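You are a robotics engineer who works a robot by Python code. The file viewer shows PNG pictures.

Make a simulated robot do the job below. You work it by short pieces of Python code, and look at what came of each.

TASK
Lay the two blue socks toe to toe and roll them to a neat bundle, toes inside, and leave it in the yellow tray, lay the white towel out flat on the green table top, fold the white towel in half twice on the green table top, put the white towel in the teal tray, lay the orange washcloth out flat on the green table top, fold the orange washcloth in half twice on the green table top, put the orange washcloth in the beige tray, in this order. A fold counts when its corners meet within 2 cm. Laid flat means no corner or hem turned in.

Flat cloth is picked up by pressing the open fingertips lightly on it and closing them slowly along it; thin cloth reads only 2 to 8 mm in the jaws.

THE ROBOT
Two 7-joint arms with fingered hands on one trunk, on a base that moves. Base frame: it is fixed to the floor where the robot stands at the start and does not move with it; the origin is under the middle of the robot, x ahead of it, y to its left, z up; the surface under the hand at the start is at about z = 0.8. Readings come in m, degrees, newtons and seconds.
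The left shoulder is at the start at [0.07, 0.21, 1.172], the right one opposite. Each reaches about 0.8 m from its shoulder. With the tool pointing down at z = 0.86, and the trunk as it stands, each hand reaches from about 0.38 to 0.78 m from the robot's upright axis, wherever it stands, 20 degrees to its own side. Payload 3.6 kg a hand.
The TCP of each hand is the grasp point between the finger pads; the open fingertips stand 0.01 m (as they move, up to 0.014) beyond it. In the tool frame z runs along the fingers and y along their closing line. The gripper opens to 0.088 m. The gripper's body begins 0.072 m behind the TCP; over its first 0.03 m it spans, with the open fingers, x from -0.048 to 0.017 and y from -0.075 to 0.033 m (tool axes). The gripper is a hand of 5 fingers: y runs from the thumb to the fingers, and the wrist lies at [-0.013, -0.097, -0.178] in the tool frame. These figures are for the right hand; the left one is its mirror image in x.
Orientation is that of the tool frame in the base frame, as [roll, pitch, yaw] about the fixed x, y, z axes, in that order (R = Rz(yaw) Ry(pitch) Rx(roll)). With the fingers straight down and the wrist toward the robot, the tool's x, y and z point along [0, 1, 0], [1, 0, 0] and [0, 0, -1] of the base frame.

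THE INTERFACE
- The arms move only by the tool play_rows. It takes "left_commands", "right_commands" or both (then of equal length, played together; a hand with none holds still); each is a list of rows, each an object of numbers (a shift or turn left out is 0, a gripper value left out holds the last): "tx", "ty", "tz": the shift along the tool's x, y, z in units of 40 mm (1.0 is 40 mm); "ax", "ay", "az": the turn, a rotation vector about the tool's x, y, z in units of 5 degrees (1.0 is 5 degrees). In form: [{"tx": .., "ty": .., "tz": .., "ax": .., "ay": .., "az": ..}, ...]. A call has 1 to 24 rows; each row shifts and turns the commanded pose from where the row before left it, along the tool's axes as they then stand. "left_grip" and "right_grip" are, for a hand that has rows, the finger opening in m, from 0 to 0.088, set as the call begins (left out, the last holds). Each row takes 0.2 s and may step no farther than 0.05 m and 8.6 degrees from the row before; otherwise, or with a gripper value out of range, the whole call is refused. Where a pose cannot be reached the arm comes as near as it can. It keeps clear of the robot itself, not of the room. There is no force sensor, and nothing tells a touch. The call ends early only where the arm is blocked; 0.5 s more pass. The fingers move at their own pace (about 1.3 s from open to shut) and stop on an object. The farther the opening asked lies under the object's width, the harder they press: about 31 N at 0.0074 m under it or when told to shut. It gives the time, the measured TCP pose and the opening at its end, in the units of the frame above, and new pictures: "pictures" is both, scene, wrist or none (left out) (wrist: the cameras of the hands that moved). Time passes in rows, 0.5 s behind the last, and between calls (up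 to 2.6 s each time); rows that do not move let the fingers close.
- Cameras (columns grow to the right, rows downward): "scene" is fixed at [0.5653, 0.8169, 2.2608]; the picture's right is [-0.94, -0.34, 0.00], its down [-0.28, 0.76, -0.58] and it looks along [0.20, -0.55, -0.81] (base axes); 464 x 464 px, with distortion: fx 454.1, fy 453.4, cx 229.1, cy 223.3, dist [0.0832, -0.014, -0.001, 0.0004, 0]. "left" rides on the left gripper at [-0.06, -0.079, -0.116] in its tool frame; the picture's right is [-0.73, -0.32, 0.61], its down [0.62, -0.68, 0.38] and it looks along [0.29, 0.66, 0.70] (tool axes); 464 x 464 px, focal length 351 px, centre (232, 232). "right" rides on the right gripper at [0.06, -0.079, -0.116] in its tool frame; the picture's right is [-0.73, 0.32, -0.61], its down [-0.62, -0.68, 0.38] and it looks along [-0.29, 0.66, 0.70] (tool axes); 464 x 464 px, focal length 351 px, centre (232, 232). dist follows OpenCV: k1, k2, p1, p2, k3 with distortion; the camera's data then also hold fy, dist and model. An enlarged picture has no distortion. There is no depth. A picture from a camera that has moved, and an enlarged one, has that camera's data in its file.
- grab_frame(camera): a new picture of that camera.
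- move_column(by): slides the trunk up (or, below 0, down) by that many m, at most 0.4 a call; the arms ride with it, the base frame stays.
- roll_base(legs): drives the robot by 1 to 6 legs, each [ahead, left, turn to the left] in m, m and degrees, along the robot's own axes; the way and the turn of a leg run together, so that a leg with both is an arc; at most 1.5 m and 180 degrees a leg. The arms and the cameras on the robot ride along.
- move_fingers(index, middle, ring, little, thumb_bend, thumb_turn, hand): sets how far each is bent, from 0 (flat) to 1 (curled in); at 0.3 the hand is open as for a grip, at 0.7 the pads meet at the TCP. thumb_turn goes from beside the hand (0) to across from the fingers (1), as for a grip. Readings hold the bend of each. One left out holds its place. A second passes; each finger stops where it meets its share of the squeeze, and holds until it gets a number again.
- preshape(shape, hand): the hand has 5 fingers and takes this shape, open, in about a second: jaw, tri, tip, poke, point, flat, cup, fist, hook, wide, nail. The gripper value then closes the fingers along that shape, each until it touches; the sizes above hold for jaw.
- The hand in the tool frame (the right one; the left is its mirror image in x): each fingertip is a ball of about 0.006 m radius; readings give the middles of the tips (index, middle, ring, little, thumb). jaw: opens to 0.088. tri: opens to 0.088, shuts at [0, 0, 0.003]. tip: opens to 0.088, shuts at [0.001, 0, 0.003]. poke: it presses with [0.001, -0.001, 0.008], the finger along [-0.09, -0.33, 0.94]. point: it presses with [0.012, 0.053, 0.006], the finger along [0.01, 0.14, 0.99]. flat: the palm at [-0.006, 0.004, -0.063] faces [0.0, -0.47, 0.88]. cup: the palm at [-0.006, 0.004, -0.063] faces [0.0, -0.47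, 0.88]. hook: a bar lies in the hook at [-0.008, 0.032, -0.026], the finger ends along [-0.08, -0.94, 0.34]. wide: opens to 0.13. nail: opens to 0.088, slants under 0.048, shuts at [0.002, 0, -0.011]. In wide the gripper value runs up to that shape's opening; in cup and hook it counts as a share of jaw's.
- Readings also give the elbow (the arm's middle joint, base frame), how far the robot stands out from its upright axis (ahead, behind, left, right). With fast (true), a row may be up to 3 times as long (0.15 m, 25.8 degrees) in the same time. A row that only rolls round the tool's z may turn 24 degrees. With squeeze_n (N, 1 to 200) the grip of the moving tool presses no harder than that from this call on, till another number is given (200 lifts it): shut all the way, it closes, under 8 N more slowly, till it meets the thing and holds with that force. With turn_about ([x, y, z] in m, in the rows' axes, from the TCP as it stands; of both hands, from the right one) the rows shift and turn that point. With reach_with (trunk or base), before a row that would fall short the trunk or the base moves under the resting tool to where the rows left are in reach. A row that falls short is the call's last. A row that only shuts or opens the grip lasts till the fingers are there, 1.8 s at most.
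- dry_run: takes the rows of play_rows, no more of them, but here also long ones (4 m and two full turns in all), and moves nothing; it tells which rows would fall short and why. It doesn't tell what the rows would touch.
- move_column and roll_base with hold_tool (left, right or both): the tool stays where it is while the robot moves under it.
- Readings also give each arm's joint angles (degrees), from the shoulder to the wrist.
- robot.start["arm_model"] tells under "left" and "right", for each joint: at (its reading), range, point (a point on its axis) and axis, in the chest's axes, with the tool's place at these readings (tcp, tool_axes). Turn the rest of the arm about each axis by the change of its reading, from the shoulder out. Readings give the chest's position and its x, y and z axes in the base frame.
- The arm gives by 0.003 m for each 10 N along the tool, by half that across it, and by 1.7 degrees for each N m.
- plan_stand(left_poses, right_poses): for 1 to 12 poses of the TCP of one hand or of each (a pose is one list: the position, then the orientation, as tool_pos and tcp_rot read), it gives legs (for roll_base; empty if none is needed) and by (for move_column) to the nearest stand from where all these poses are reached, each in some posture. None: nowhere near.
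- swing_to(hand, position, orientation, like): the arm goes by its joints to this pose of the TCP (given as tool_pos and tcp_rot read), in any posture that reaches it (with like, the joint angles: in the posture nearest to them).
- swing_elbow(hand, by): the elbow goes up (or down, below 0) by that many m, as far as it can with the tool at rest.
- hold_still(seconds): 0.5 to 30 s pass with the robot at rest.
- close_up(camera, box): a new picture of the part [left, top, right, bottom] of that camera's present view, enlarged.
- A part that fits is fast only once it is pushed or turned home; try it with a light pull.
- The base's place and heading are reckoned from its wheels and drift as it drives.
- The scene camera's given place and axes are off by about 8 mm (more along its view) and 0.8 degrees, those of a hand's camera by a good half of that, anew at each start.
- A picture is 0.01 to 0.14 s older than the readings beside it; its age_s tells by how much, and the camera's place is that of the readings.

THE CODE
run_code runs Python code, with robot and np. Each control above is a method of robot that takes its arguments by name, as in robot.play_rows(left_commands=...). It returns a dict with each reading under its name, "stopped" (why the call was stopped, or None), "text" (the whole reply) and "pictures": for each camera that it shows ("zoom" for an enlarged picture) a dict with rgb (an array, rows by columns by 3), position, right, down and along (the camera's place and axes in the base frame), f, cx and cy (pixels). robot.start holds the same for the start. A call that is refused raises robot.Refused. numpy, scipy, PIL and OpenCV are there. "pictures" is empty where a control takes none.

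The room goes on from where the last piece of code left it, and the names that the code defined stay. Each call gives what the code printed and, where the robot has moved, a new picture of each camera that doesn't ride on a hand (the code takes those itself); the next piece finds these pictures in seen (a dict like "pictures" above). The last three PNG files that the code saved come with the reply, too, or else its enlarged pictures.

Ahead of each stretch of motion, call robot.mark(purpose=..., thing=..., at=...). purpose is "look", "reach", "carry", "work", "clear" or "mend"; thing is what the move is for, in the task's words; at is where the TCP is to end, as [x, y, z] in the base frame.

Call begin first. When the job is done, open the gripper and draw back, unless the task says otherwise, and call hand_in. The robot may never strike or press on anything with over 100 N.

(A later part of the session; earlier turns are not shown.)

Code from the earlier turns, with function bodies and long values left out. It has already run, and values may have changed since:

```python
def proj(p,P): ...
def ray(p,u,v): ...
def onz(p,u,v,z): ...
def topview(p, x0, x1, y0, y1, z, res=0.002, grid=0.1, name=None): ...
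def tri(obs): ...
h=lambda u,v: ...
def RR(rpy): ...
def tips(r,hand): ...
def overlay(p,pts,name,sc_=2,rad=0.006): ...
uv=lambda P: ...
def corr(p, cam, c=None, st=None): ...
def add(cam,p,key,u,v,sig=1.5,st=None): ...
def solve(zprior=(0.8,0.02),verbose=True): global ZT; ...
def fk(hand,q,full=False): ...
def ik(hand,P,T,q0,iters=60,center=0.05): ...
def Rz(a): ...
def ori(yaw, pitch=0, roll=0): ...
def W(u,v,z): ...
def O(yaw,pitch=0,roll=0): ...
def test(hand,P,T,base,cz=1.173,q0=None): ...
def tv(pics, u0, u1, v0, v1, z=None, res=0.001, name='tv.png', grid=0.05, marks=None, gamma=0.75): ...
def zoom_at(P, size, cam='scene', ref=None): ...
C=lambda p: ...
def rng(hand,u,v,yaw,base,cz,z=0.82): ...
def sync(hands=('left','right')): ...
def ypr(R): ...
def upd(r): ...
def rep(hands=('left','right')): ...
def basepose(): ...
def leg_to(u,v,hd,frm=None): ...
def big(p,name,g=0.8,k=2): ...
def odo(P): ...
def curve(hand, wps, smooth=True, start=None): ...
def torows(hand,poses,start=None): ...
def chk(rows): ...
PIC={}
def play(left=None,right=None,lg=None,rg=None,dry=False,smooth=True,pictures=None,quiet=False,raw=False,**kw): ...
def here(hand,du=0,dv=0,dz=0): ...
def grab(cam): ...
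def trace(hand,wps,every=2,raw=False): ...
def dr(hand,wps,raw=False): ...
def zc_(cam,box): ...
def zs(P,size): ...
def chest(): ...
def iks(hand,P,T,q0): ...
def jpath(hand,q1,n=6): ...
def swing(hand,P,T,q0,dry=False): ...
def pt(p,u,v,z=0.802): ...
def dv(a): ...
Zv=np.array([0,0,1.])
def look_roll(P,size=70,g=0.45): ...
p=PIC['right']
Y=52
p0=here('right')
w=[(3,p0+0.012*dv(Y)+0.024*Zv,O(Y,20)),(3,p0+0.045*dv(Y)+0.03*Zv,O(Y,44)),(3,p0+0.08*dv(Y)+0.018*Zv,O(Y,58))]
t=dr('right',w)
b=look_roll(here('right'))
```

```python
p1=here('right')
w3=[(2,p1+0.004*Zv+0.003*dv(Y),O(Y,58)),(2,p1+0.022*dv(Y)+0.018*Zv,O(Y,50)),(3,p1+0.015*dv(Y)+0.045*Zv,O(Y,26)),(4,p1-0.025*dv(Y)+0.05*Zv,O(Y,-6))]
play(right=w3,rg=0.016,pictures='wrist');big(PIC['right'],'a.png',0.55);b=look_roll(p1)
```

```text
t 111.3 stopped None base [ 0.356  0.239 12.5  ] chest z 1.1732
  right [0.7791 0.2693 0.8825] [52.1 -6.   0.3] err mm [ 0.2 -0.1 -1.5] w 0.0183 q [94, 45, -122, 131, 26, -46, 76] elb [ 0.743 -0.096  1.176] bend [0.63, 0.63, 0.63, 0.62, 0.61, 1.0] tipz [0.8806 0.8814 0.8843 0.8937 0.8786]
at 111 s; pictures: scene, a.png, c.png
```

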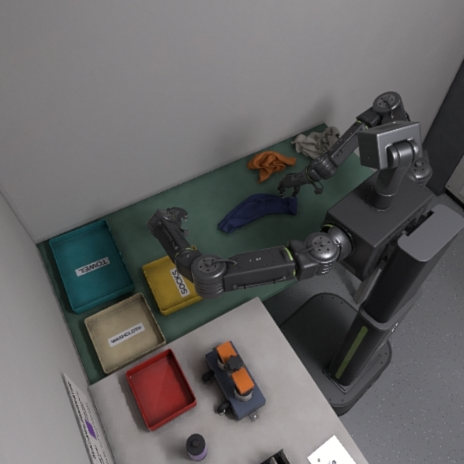

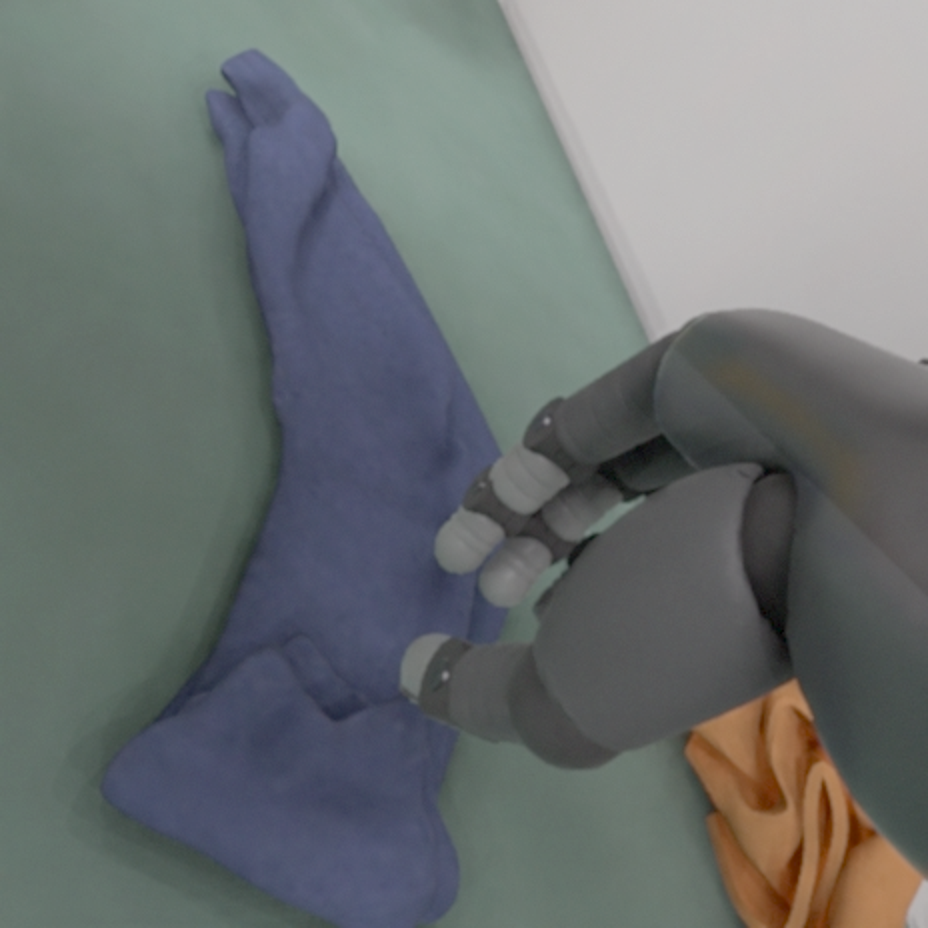

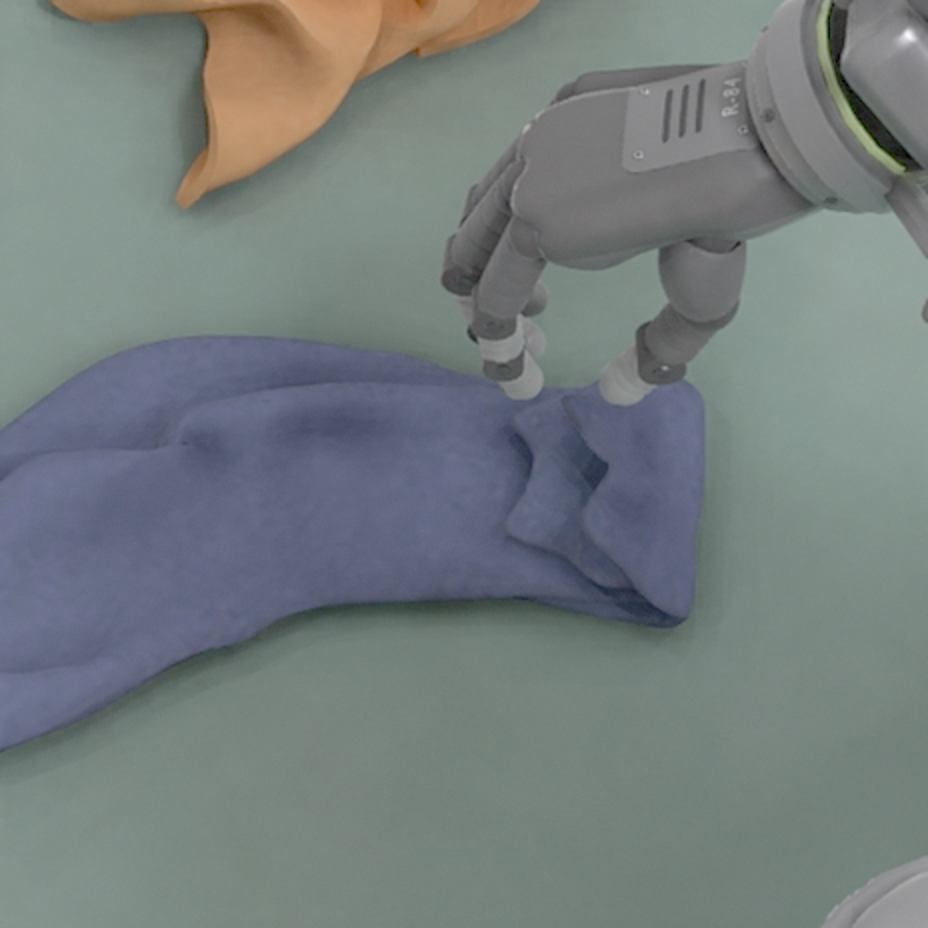

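```python
def t2(pa,a,pb,b_):
    X,e=tri([(pa,*h(*a)),(pb,*h(*b_))]);return uv(X),e[0]
p=PIC['right']
print(t2(p,(103,785),b,(690,610)),t2(p,(265,650),b,(583,515)),t2(p,(302,633),b,(507,530)),t2(p,(338,720),b,(608,465)))
print(pt(b,700,395,0.812),pt(b,690,610,0.808),pt(p,103,785,0.81),pt(p,330,925,0.81),pt(p,458,880,0.812))
```

```text
(array([0.726, 0.255, 0.817]), 0.001) (array([0.756, 0.275, 0.841]), 0.0003) (array([0.779, 0.285, 0.816]), 0.0012) (array([0.771, 0.257, 0.84 ]), 0.0014)
[0.795 0.204] [0.73 0.25] [0.729 0.256] [0.779 0.214] [0.819 0.213]
at 111 s; pictures: none, as the robot has not moved
```

```python
def frame(u,v,yaw):
    o=W(u,v,0);d=dv(yaw);l=dv(yaw+90)
    return lambda x,z,y=0.0:o+x*d+y*l+z*Zv
sync(('right',));Y=53;F=frame(0.76,0.23,Y)
w=[(4,F(-0.004,0.846,0.003),O(Y,-18)),(3,F(0.0116,0.8155,0.003),O(Y,-18))]
wc=[(4,F(0.017,0.815,0.003),O(Y,-18))]
wa=[(4,F(0.03,0.84,0.003),O(Y,10)),(3,F(0.055,0.85,0.003),O(Y,34)),(3,F(0.085,0.836,0.003),O(Y,55))]
t=dr('right',w+wc+wa);print(t);assert 'every' in t
play(right=w,rg=0.031,pictures='wrist',squeeze_n=10);big(PIC['right'],'a.png',0.55)
play(right=wc,rg=0,pictures='wrist');big(PIC['right'],'b.png',0.55);b=look_roll(here('right'))
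```

```text
every row is in reach
t 113.3 stopped None base [ 0.356  0.239 12.5  ] chest z 1.1735
  right [0.7661 0.2395 0.8171] [ 52.7 -18.   -0.1] err mm [ 1.5 -1.6  1.6] w 0.0322 q [70, 55, -118, 129, -14, -40, 88] elb [ 0.698 -0.145  1.095] bend [0.56, 0.56, 0.56, 0.56, 0.55, 1.0] tipz [0.8208 0.8213 0.8243 0.8339 0.8088]
t 114.8 stopped None base [ 0.356  0.239 12.5  ] chest z 1.1743
  right [0.7679 0.244  0.815 ] [ 52.7 -18.2  -0.2] err mm [ 0.1 -1.4  0. ] w 0.0015 q [70, 54, -118, 128, -14, -40, 88] elb [ 0.7   -0.139  1.097] bend [0.68, 0.69, 0.7, 0.71, 0.68, 1.0] tipz [0.8131 0.8122 0.8168 0.8253 0.8082]
at 115 s; pictures: scene, a.png, b.png, c.png
```

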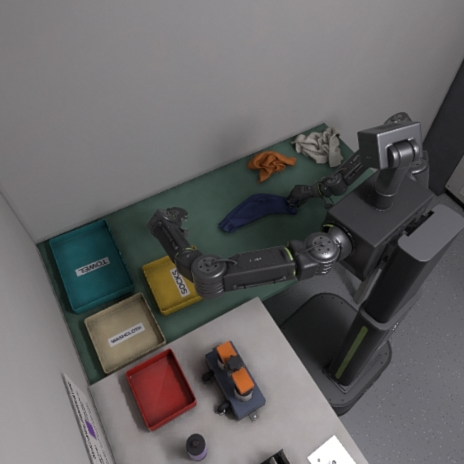

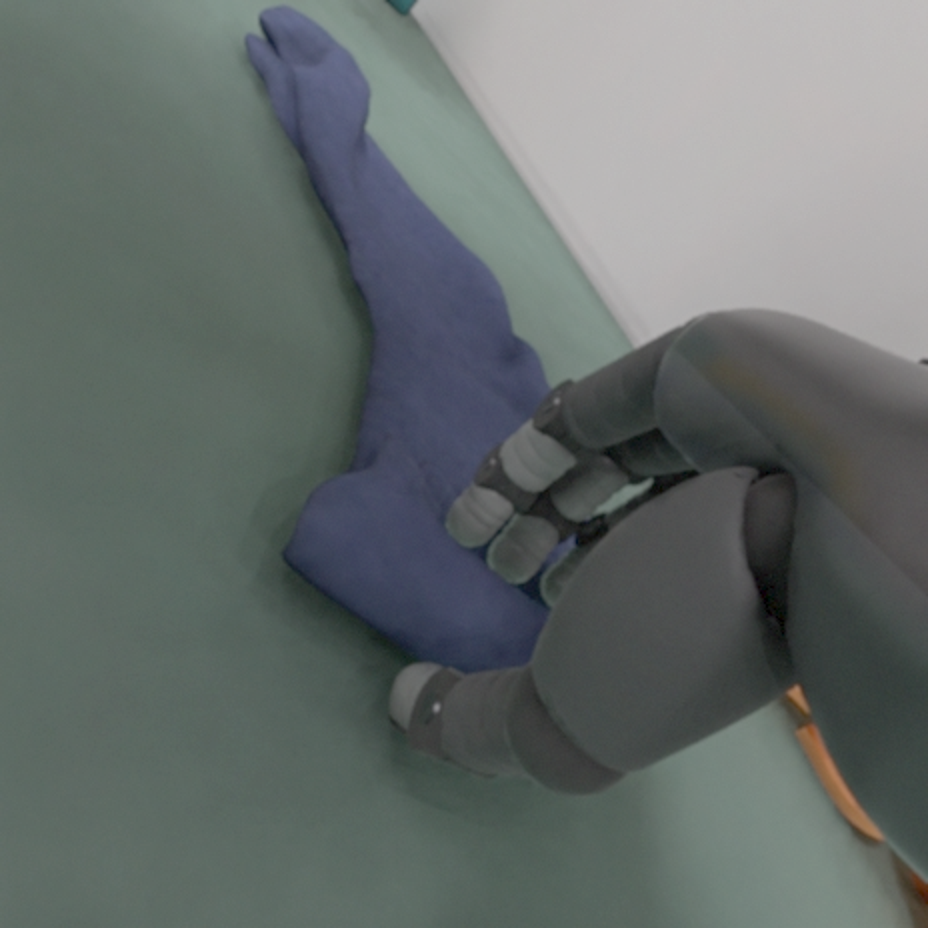

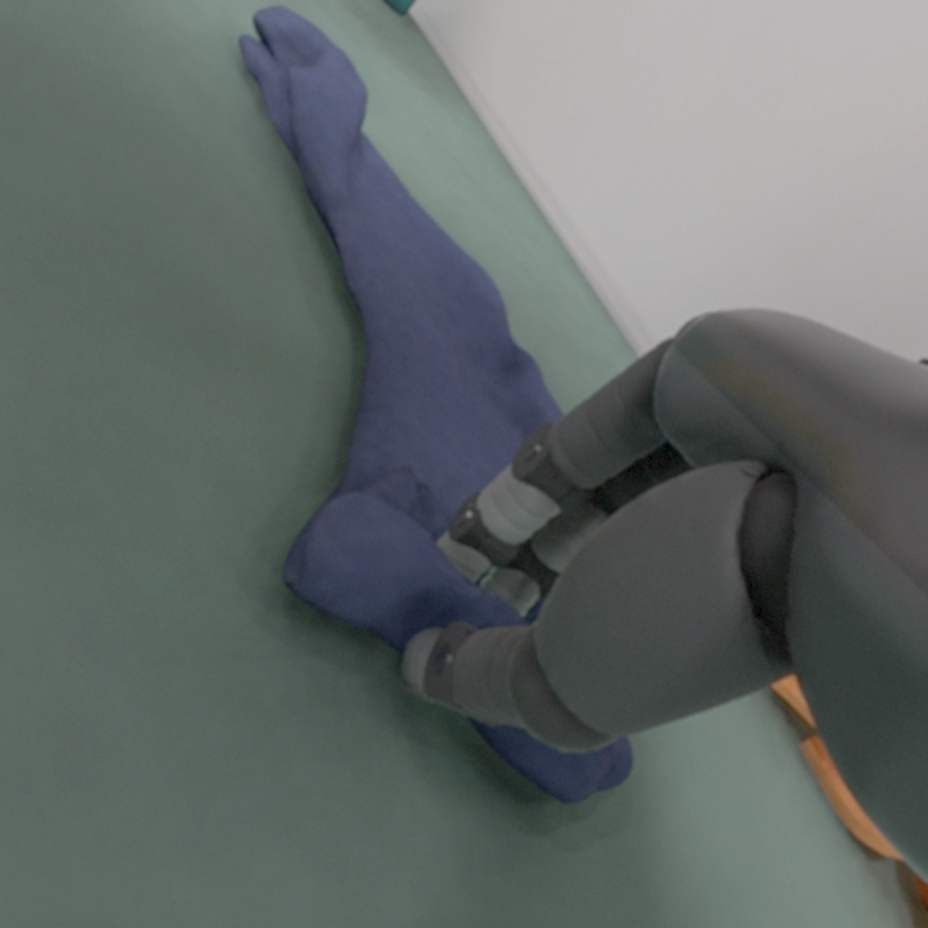

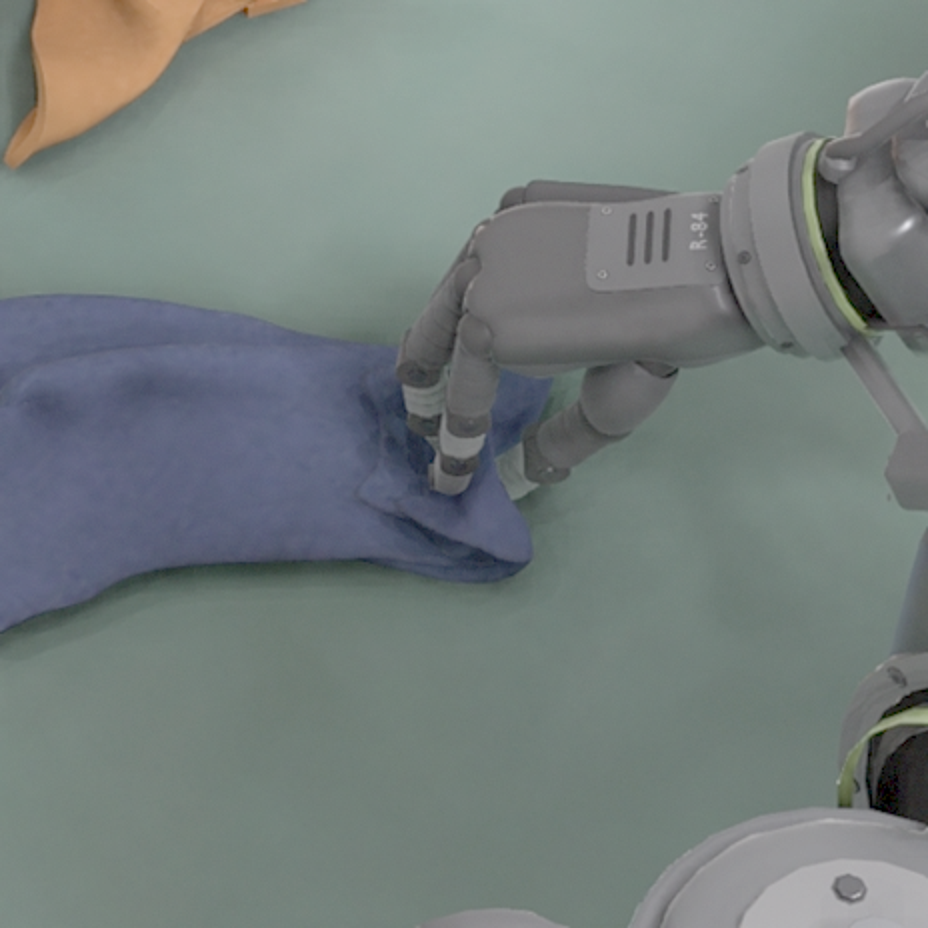

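```python
play(right=wa,pictures='wrist');big(PIC['right'],'a.png',0.55);b=look_roll(here('right'))
```

```text
t 118.1 stopped None base [ 0.356  0.239 12.5  ] chest z 1.1729
  right [0.8095 0.2988 0.8359] [52.9 54.9  0. ] err mm [ 0.7 -0.8 -0.1] w 0.0 q [90, 3, -123, 67, 111, -77, 18] elb [0.767 0.125 1.159] bend [0.7, 0.71, 0.72, 0.72, 0.7, 1.0] tipz [0.8329 0.8309 0.8365 0.8417 0.8444]
at 118 s; pictures: scene, a.png, c.png
```

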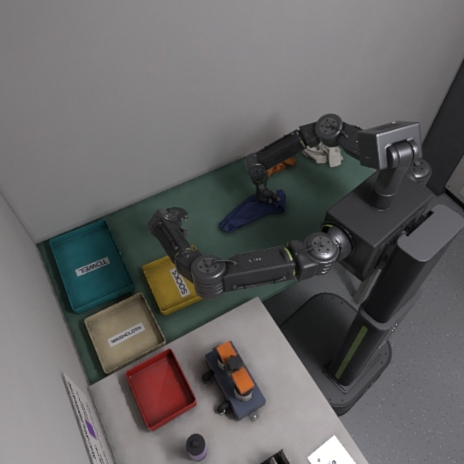

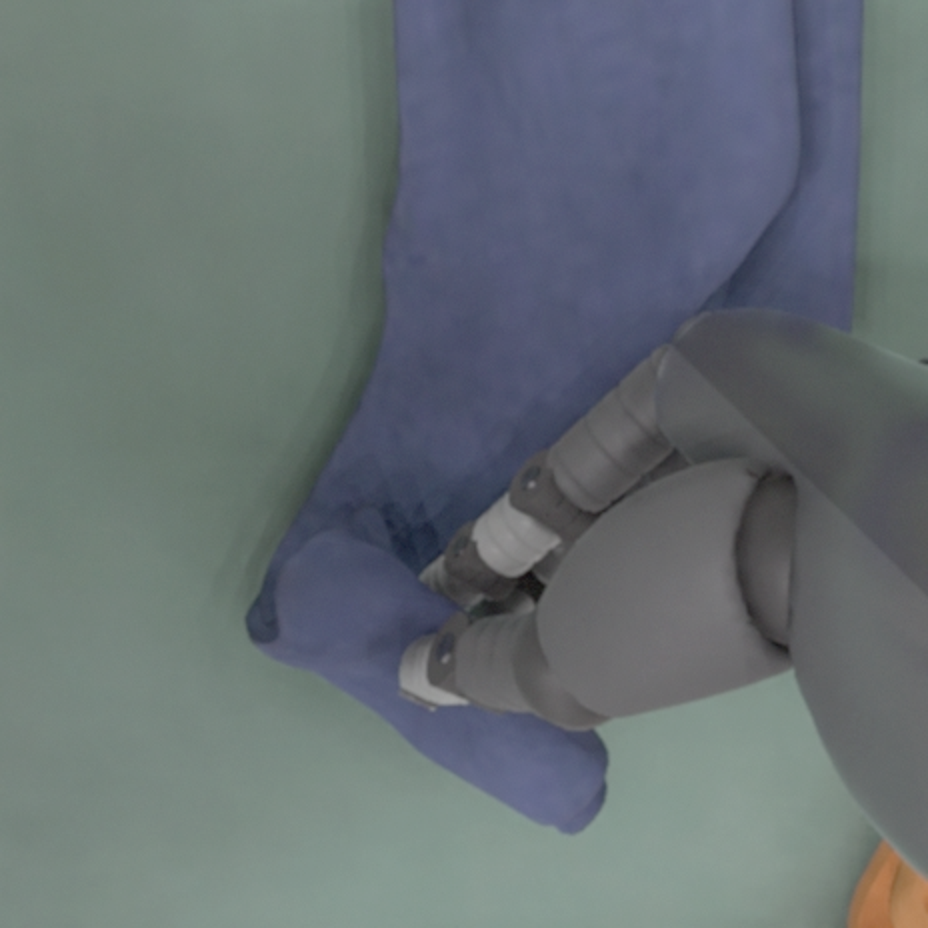

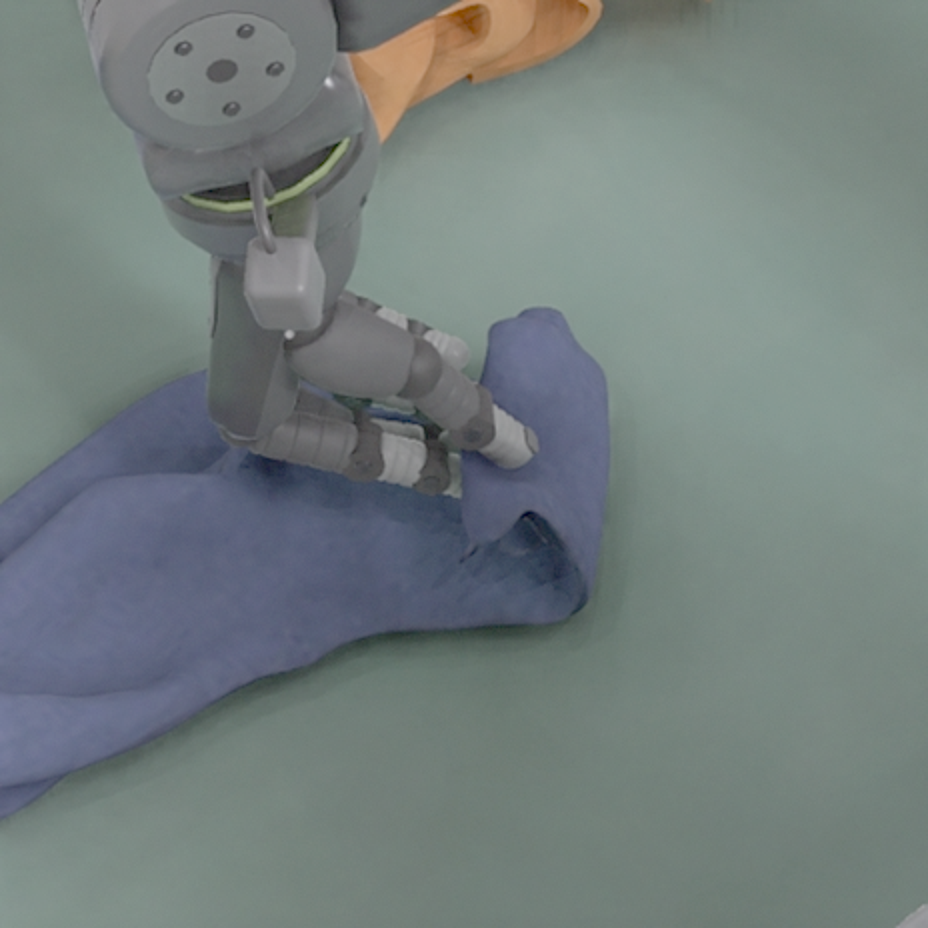

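```python
play(right=[(2,F(0.096,0.827,0.003),O(Y,55))],quiet=True)
def release(hand,Y,P=55,back=-0.03,op=0.016,Y2=None,Pend=-10):
    p1=here(hand);Y2=Y if Y2 is None else Y2
    w3=[(2,p1+0.004*Zv+0.003*dv(Y),O(Y,P)),(2,p1+0.022*dv(Y)+0.018*Zv,O(Y,P-8)),(3,p1+0.012*dv(Y)+0.047*Zv,O((Y+Y2)/2,P-32)),(4,p1+back*dv(Y)+0.05*Zv,O(Y2,max(Pend,P-65)))]
    return play(**{hand:w3,hand[0]+'g':op},pictures='wrist')
release('right',Y,Y2=58);big(PIC['right'],'a.png',0.55);b=look_roll(F(0.08,0.82))
```

```text
t 122.1 stopped None base [ 0.356  0.239 12.5  ] chest z 1.1736
  right [0.7973 0.2826 0.8761] [57.8 -9.9 -0.1] err mm [-0.  -1.9 -0.9] w 0.0173 q [87, 46, -116, 126, 25, -39, 67] elb [ 0.737 -0.101  1.148] bend [0.63, 0.63, 0.63, 0.63, 0.62, 1.0] tipz [0.8756 0.8756 0.8788 0.8887 0.8717]
at 122 s; pictures: scene, a.png, c.png
```

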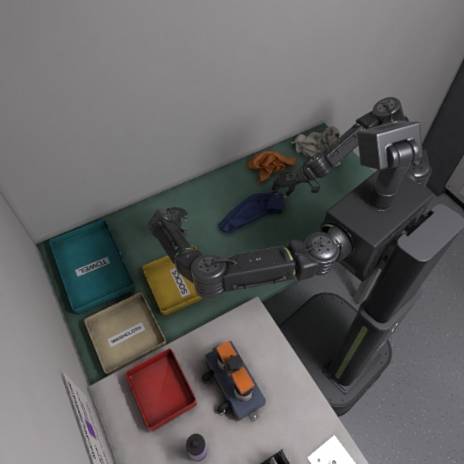

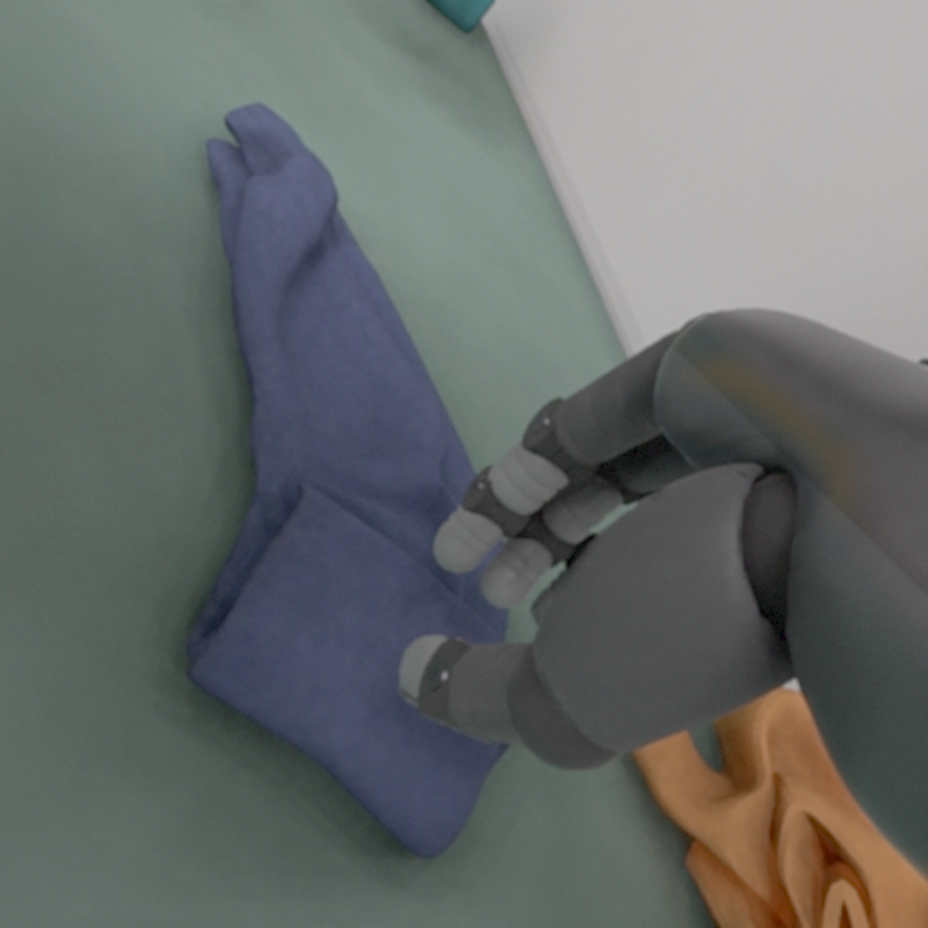

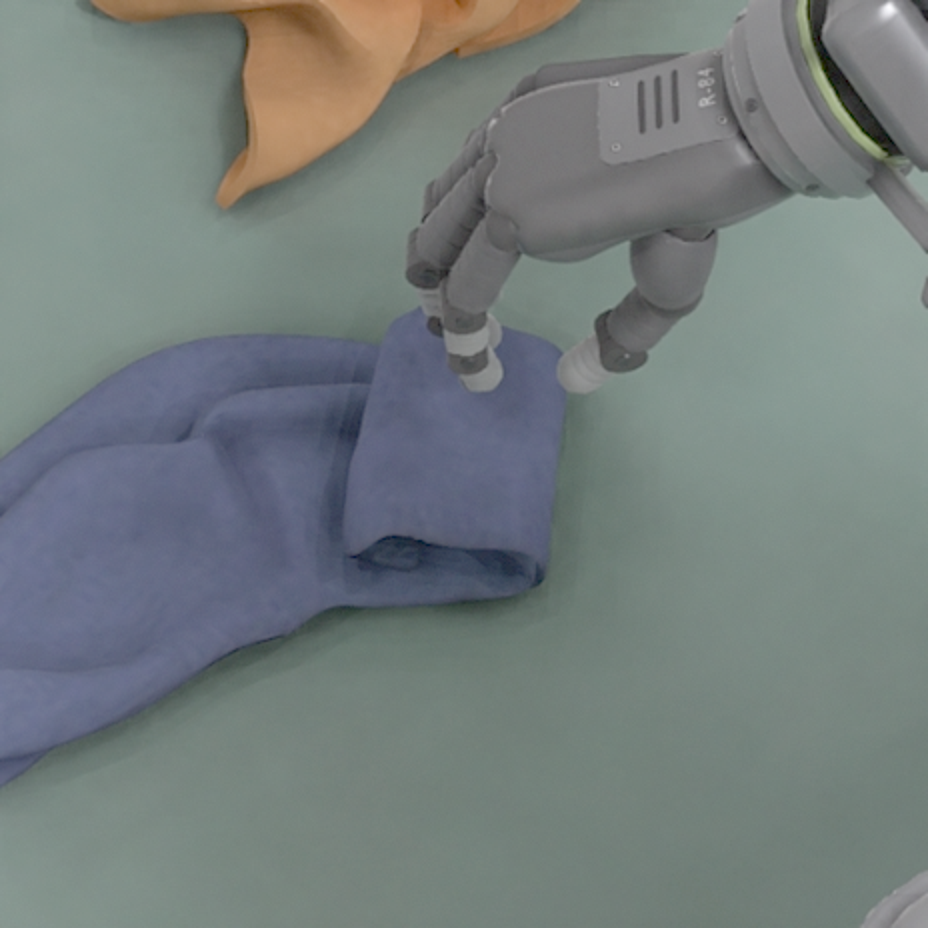

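```python
p=PIC['right']
print('in back',t2(p,(190,675),b,(543,578)),'in front',t2(p,(303,487),b,(347,550)),'out back',t2(p,(428,856),b,(560,355)))
print(pt(b,385,335,0.825),pt(p,500,625,0.82))
bb=zs(W(0.82,0.38,0.82),140);tv([bb],0.68,1.0,0.14,0.64,res=0.0005,name='c.png',grid=0.02,gamma=0.5);
```

```text
in back (array([0.769, 0.293, 0.809]), 0.0011) in front (array([0.798, 0.344, 0.823]), 0.0008) out back (array([0.834, 0.243, 0.812]), 0.0012)
[0.86  0.292] [0.873 0.307]
at 122 s; pictures: c.png
```

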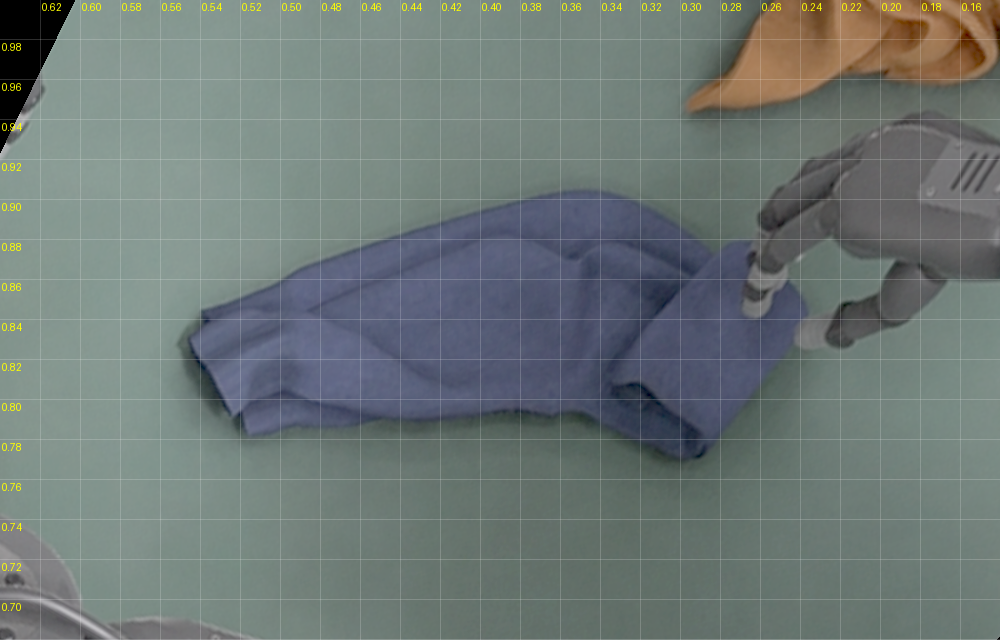

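```python
sync(('right',));Y=53;F=frame(0.8015,0.268,Y)
w=[(4,F(0.024,0.85,0.004),O(Y,-6)),(3,F(0.0245,0.8135,0.004),O(Y,-6))]
play(right=w,rg=0.069,pictures='wrist');big(PIC['right'],'a.png',0.55)
wc=[(3,F(0.011,0.8135,0.004),O(Y,-13))]
play(right=wc,rg=0.016,pictures='wrist');big(PIC['right'],'b.png',0.55);b=look_roll(here('right'))
```

```text
t 124.1 stopped None base [ 0.356  0.239 12.5  ] chest z 1.1712
  right [0.8136 0.2905 0.8151] [53.3 -6.  -0.1] err mm [0.5 0.6 1.6] w 0.0691 q [80, 40, -116, 116, 22, -40, 72] elb [ 0.75  -0.07   1.114] bend [0.39, 0.39, 0.39, 0.39, 0.39, 0.99] tipz [0.8158 0.8163 0.8186 0.8319 0.8079]
t 125.4 stopped None base [ 0.356  0.239 12.5  ] chest z 1.1712
  right [0.8041 0.2799 0.8143] [ 53.2 -12.9   0. ] err mm [-0.9  0.8  0.8] w 0.0166 q [73, 46, -112, 120, 7, -39, 76] elb [ 0.727 -0.104  1.094] bend [0.64, 0.63, 0.65, 0.66, 0.62, 1.0] tipz [0.8145 0.8141 0.815  0.8277 0.8093]
at 126 s; pictures: scene, a.png, b.png, c.png
```

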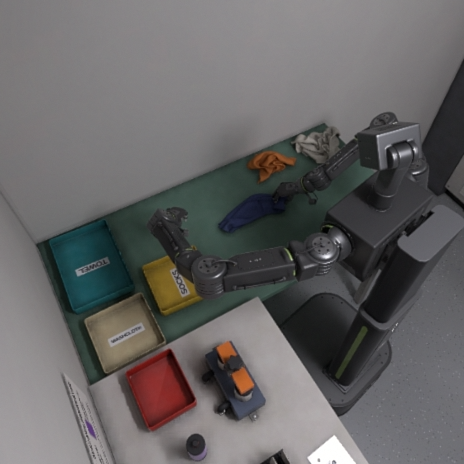

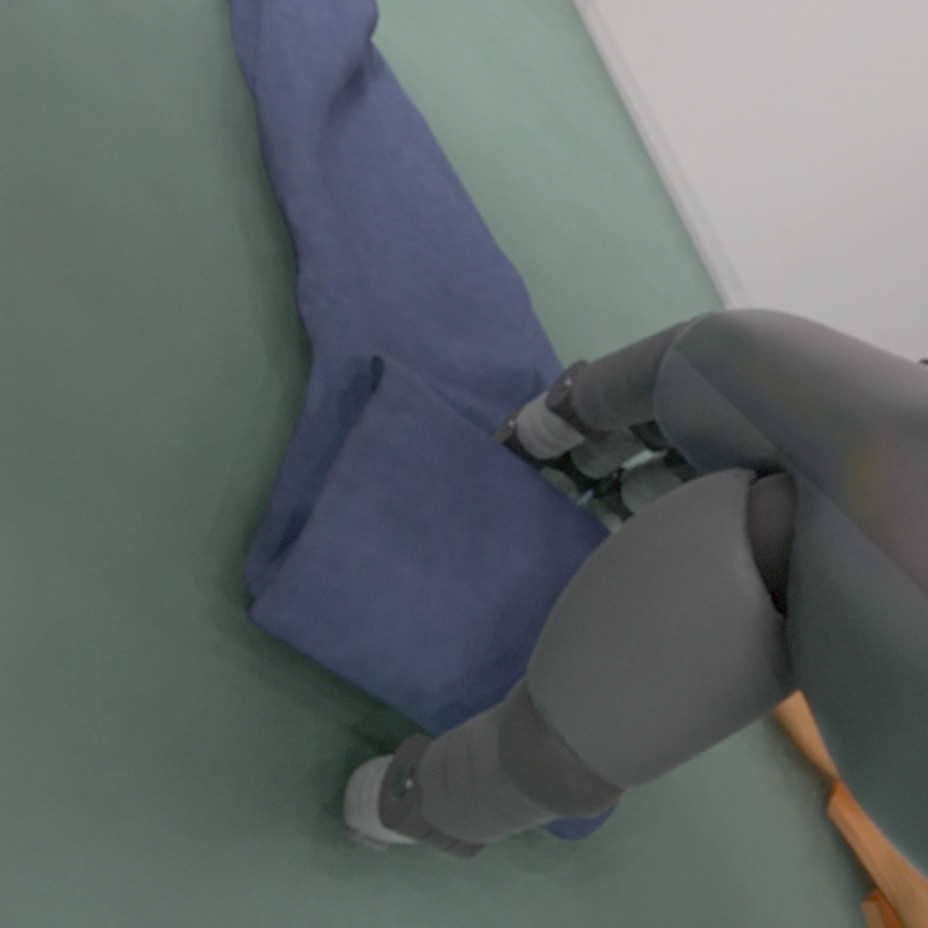

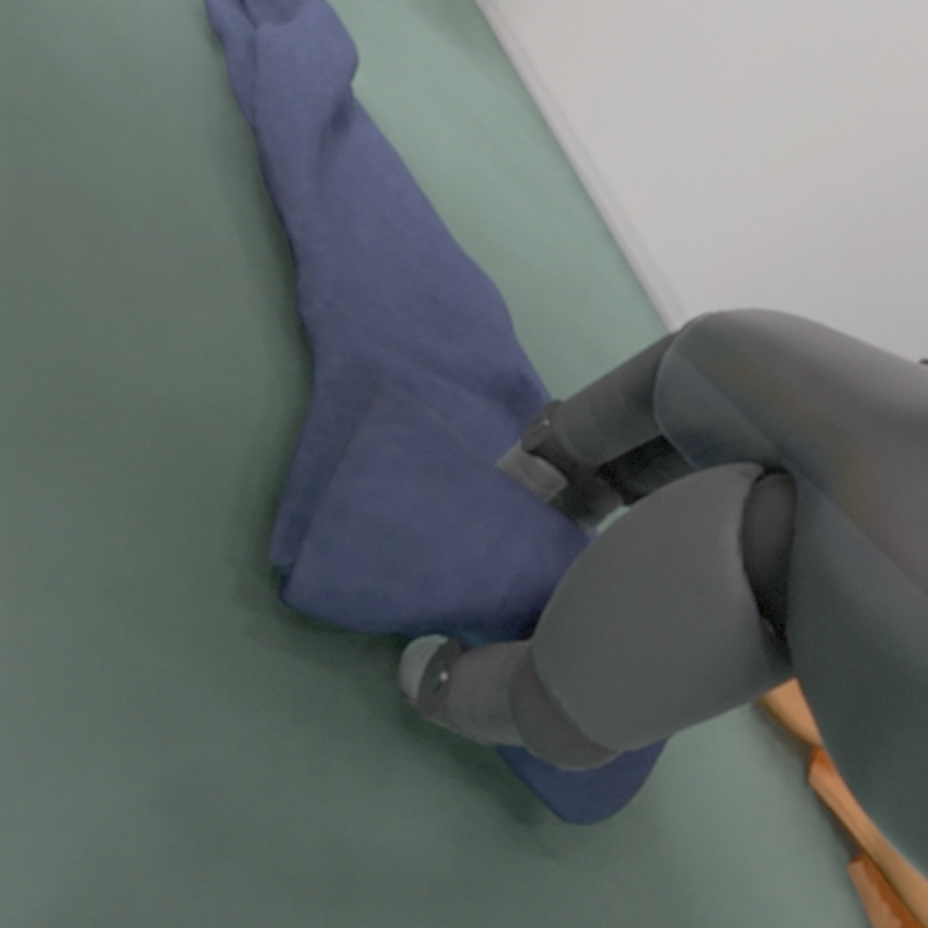

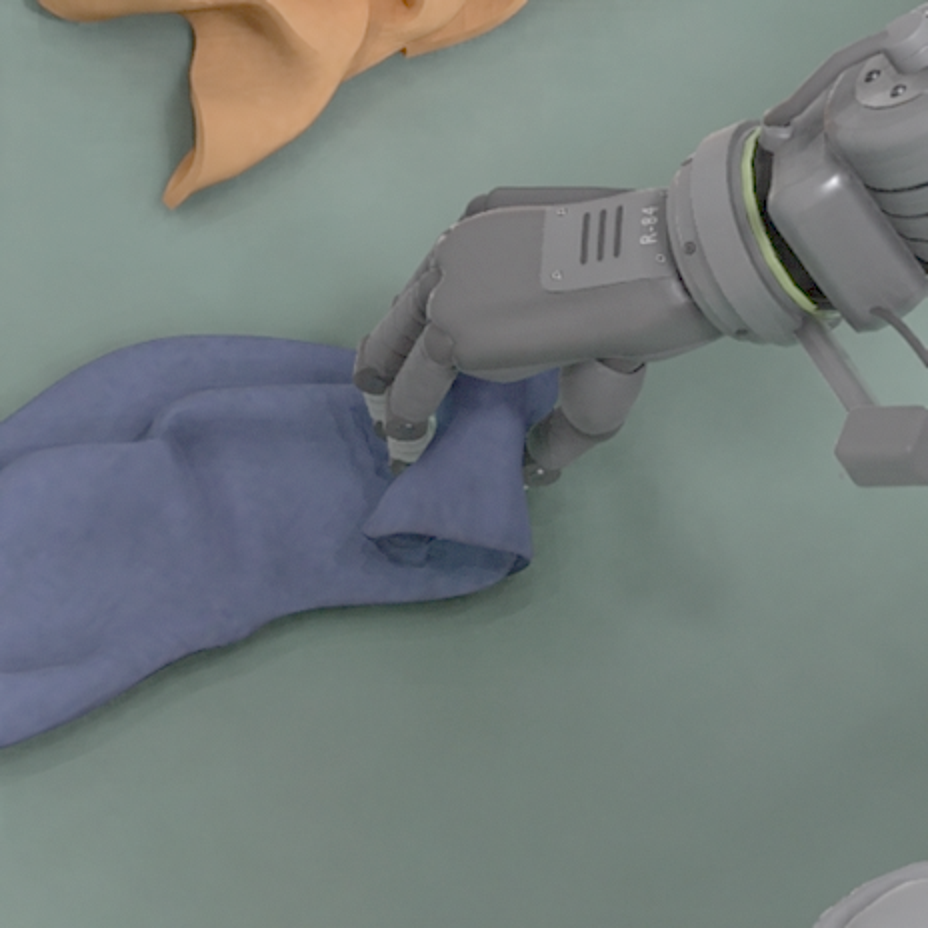

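```python
wa=[(4,F(0.018,0.83,0.004),O(Y+3,14)),(3,F(0.038,0.838,0.006),O(Y+8,35)),(3,F(0.062,0.832,0.01),O(Y+14,56))]
t=dr('right',wa);print(t);assert 'every' in t
play(right=wa,rg=0.004,pictures='wrist');big(PIC['right'],'a.png',0.55);b=look_roll(here('right'))
```

```text
every row is in reach
t 128.7 stopped None base [ 0.356  0.239 12.5  ] chest z 1.1704
  right [0.8299 0.3259 0.8329] [66.9 55.7  0.2] err mm [-0.9  2.3  0.9] w 0.0027 q [88, -6, -124, 53, 111, -80, 1] elb [0.75  0.167 1.145] bend [0.69, 0.7, 0.71, 0.72, 0.67, 1.0] tipz [0.8253 0.8258 0.8316 0.8368 0.8421]
at 129 s; pictures: scene, a.png, c.png
```

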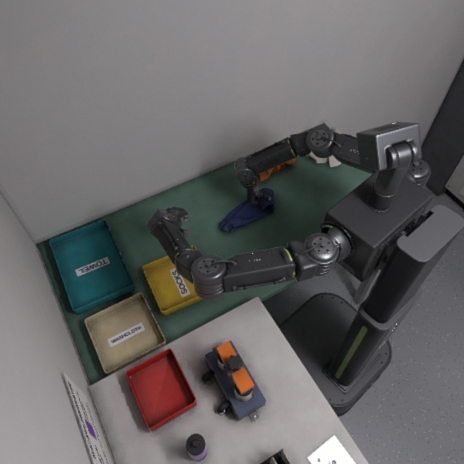

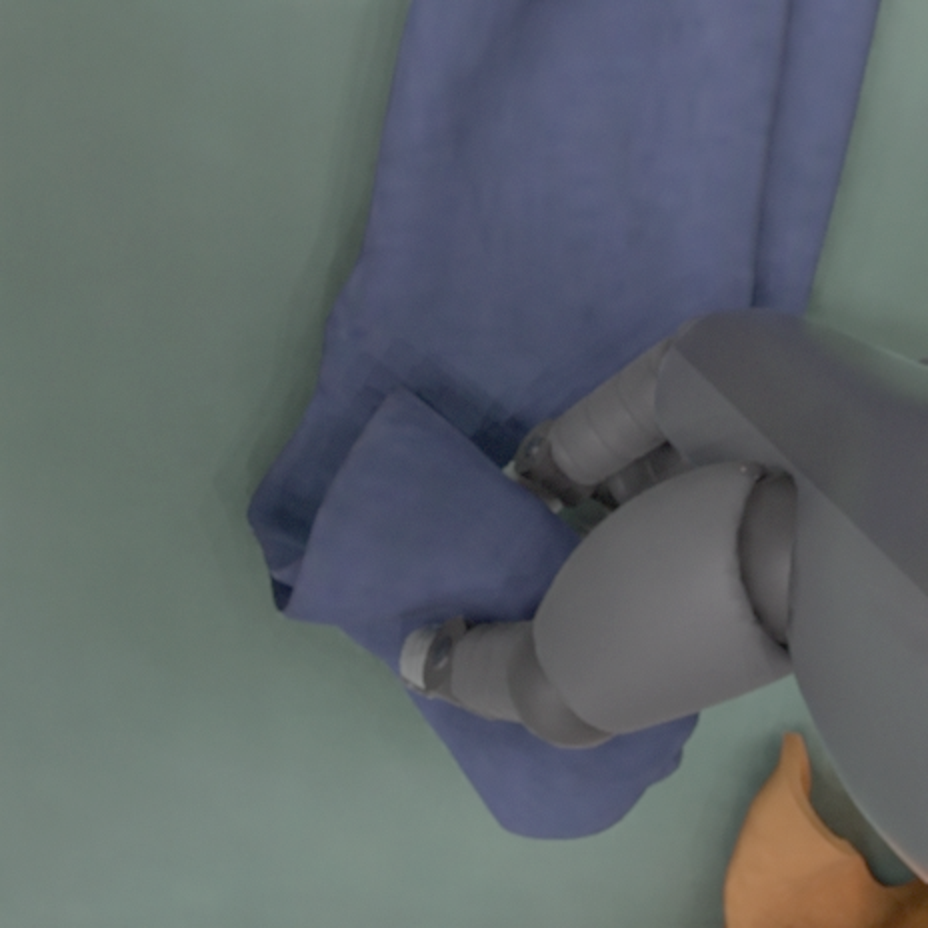

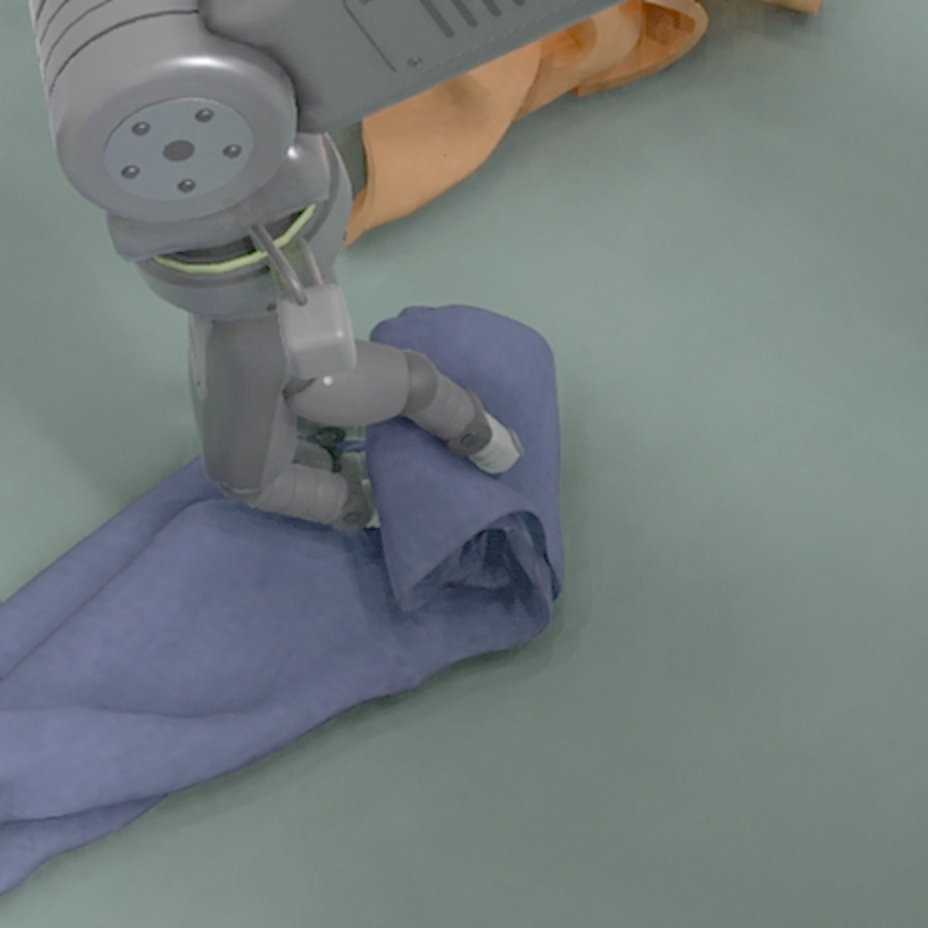

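```python
robot.mark(purpose='mend',thing='sock roll',at=F(0.011,0.815,0.004).tolist())
wb=[(3,F(0.036,0.836,0.006),O(Y+8,35)),(3,F(0.016,0.828,0.004),O(Y+4,14)),(3,F(0.006,0.815,0.004),O(Y+2,-8))]
play(right=wb,quiet=True)
wo=[(4,F(0.022,0.8145,0.004),O(Y+2,-6)),(1,F(0.025,0.816,0.004),O(Y+2,-6)),(4,F(0.02,0.87,0.004),O(Y+4,-14))]
play(right=wo,rg=0.072,pictures='wrist');big(PIC['right'],'a.png',0.55);b=look_roll(F(0.03,0.82))
```

```text
t 133.7 stopped None base [ 0.356  0.239 12.5  ] chest z 1.1705
  right [0.8116 0.2872 0.8703] [ 57.2 -14.2   0.2] err mm [1.2 0.8 0.3] w 0.0726 q [80, 48, -110, 124, 19, -37, 67] elb [ 0.73  -0.111  1.127] bend [0.37, 0.38, 0.37, 0.38, 0.37, 0.98] tipz [0.8771 0.876  0.8808 0.8938 0.8565]
at 134 s; pictures: scene, a.png, c.png
```

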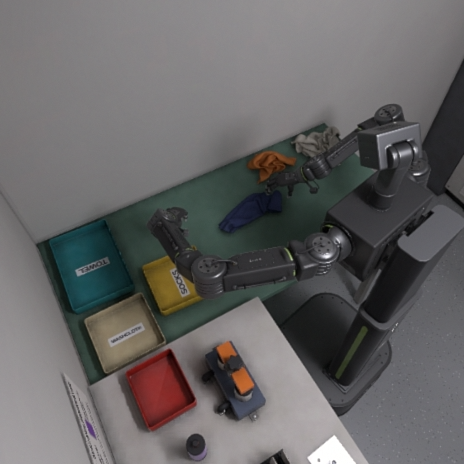

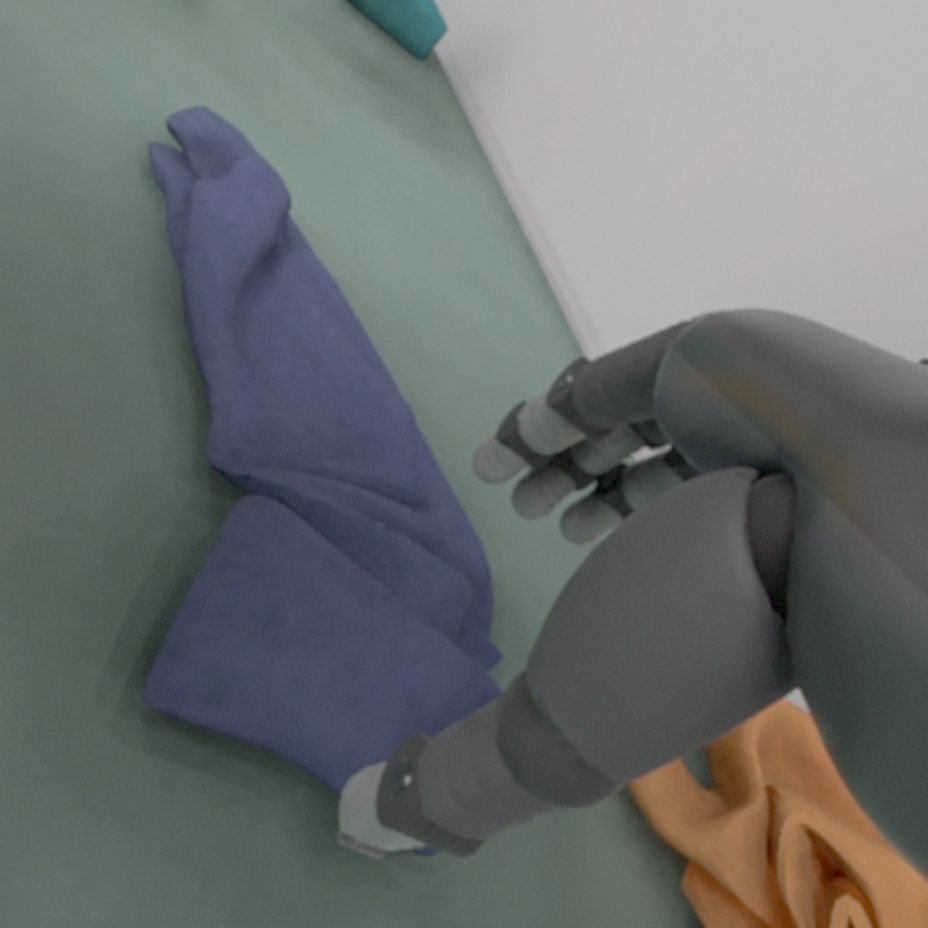

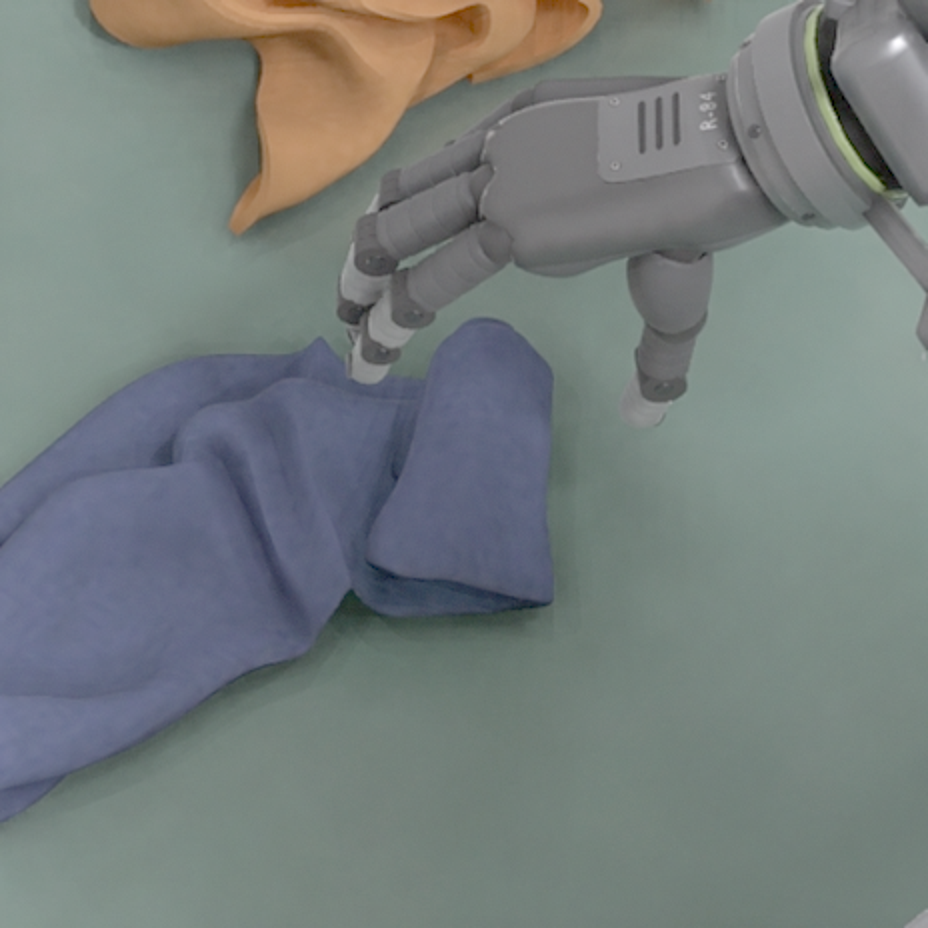

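```python
p=PIC['right']
print('in back',t2(p,(143,700),b,(552,600)),'in front',t2(p,(242,498),b,(368,555)))
print('out',pt(b,552,380,0.812),pt(p,440,852,0.81),'out front',pt(b,435,360,0.825),pt(p,500,690,0.825))
big(zs(F(0.03,0.82),36),'b.png',0.4)
bb=zs(W(0.82,0.38,0.82),140);tv([bb],0.68,1.0,0.14,0.64,res=0.0005,name='c.png',grid=0.02,gamma=0.5);
```

```text
in back (array([0.769, 0.293, 0.809]), 0.0002) in front (array([0.794, 0.341, 0.827]), 0.0049)
out [0.838 0.248] [0.845 0.251] out front [0.854 0.282] [0.869 0.289]
at 134 s; pictures: b.png, c.png
```

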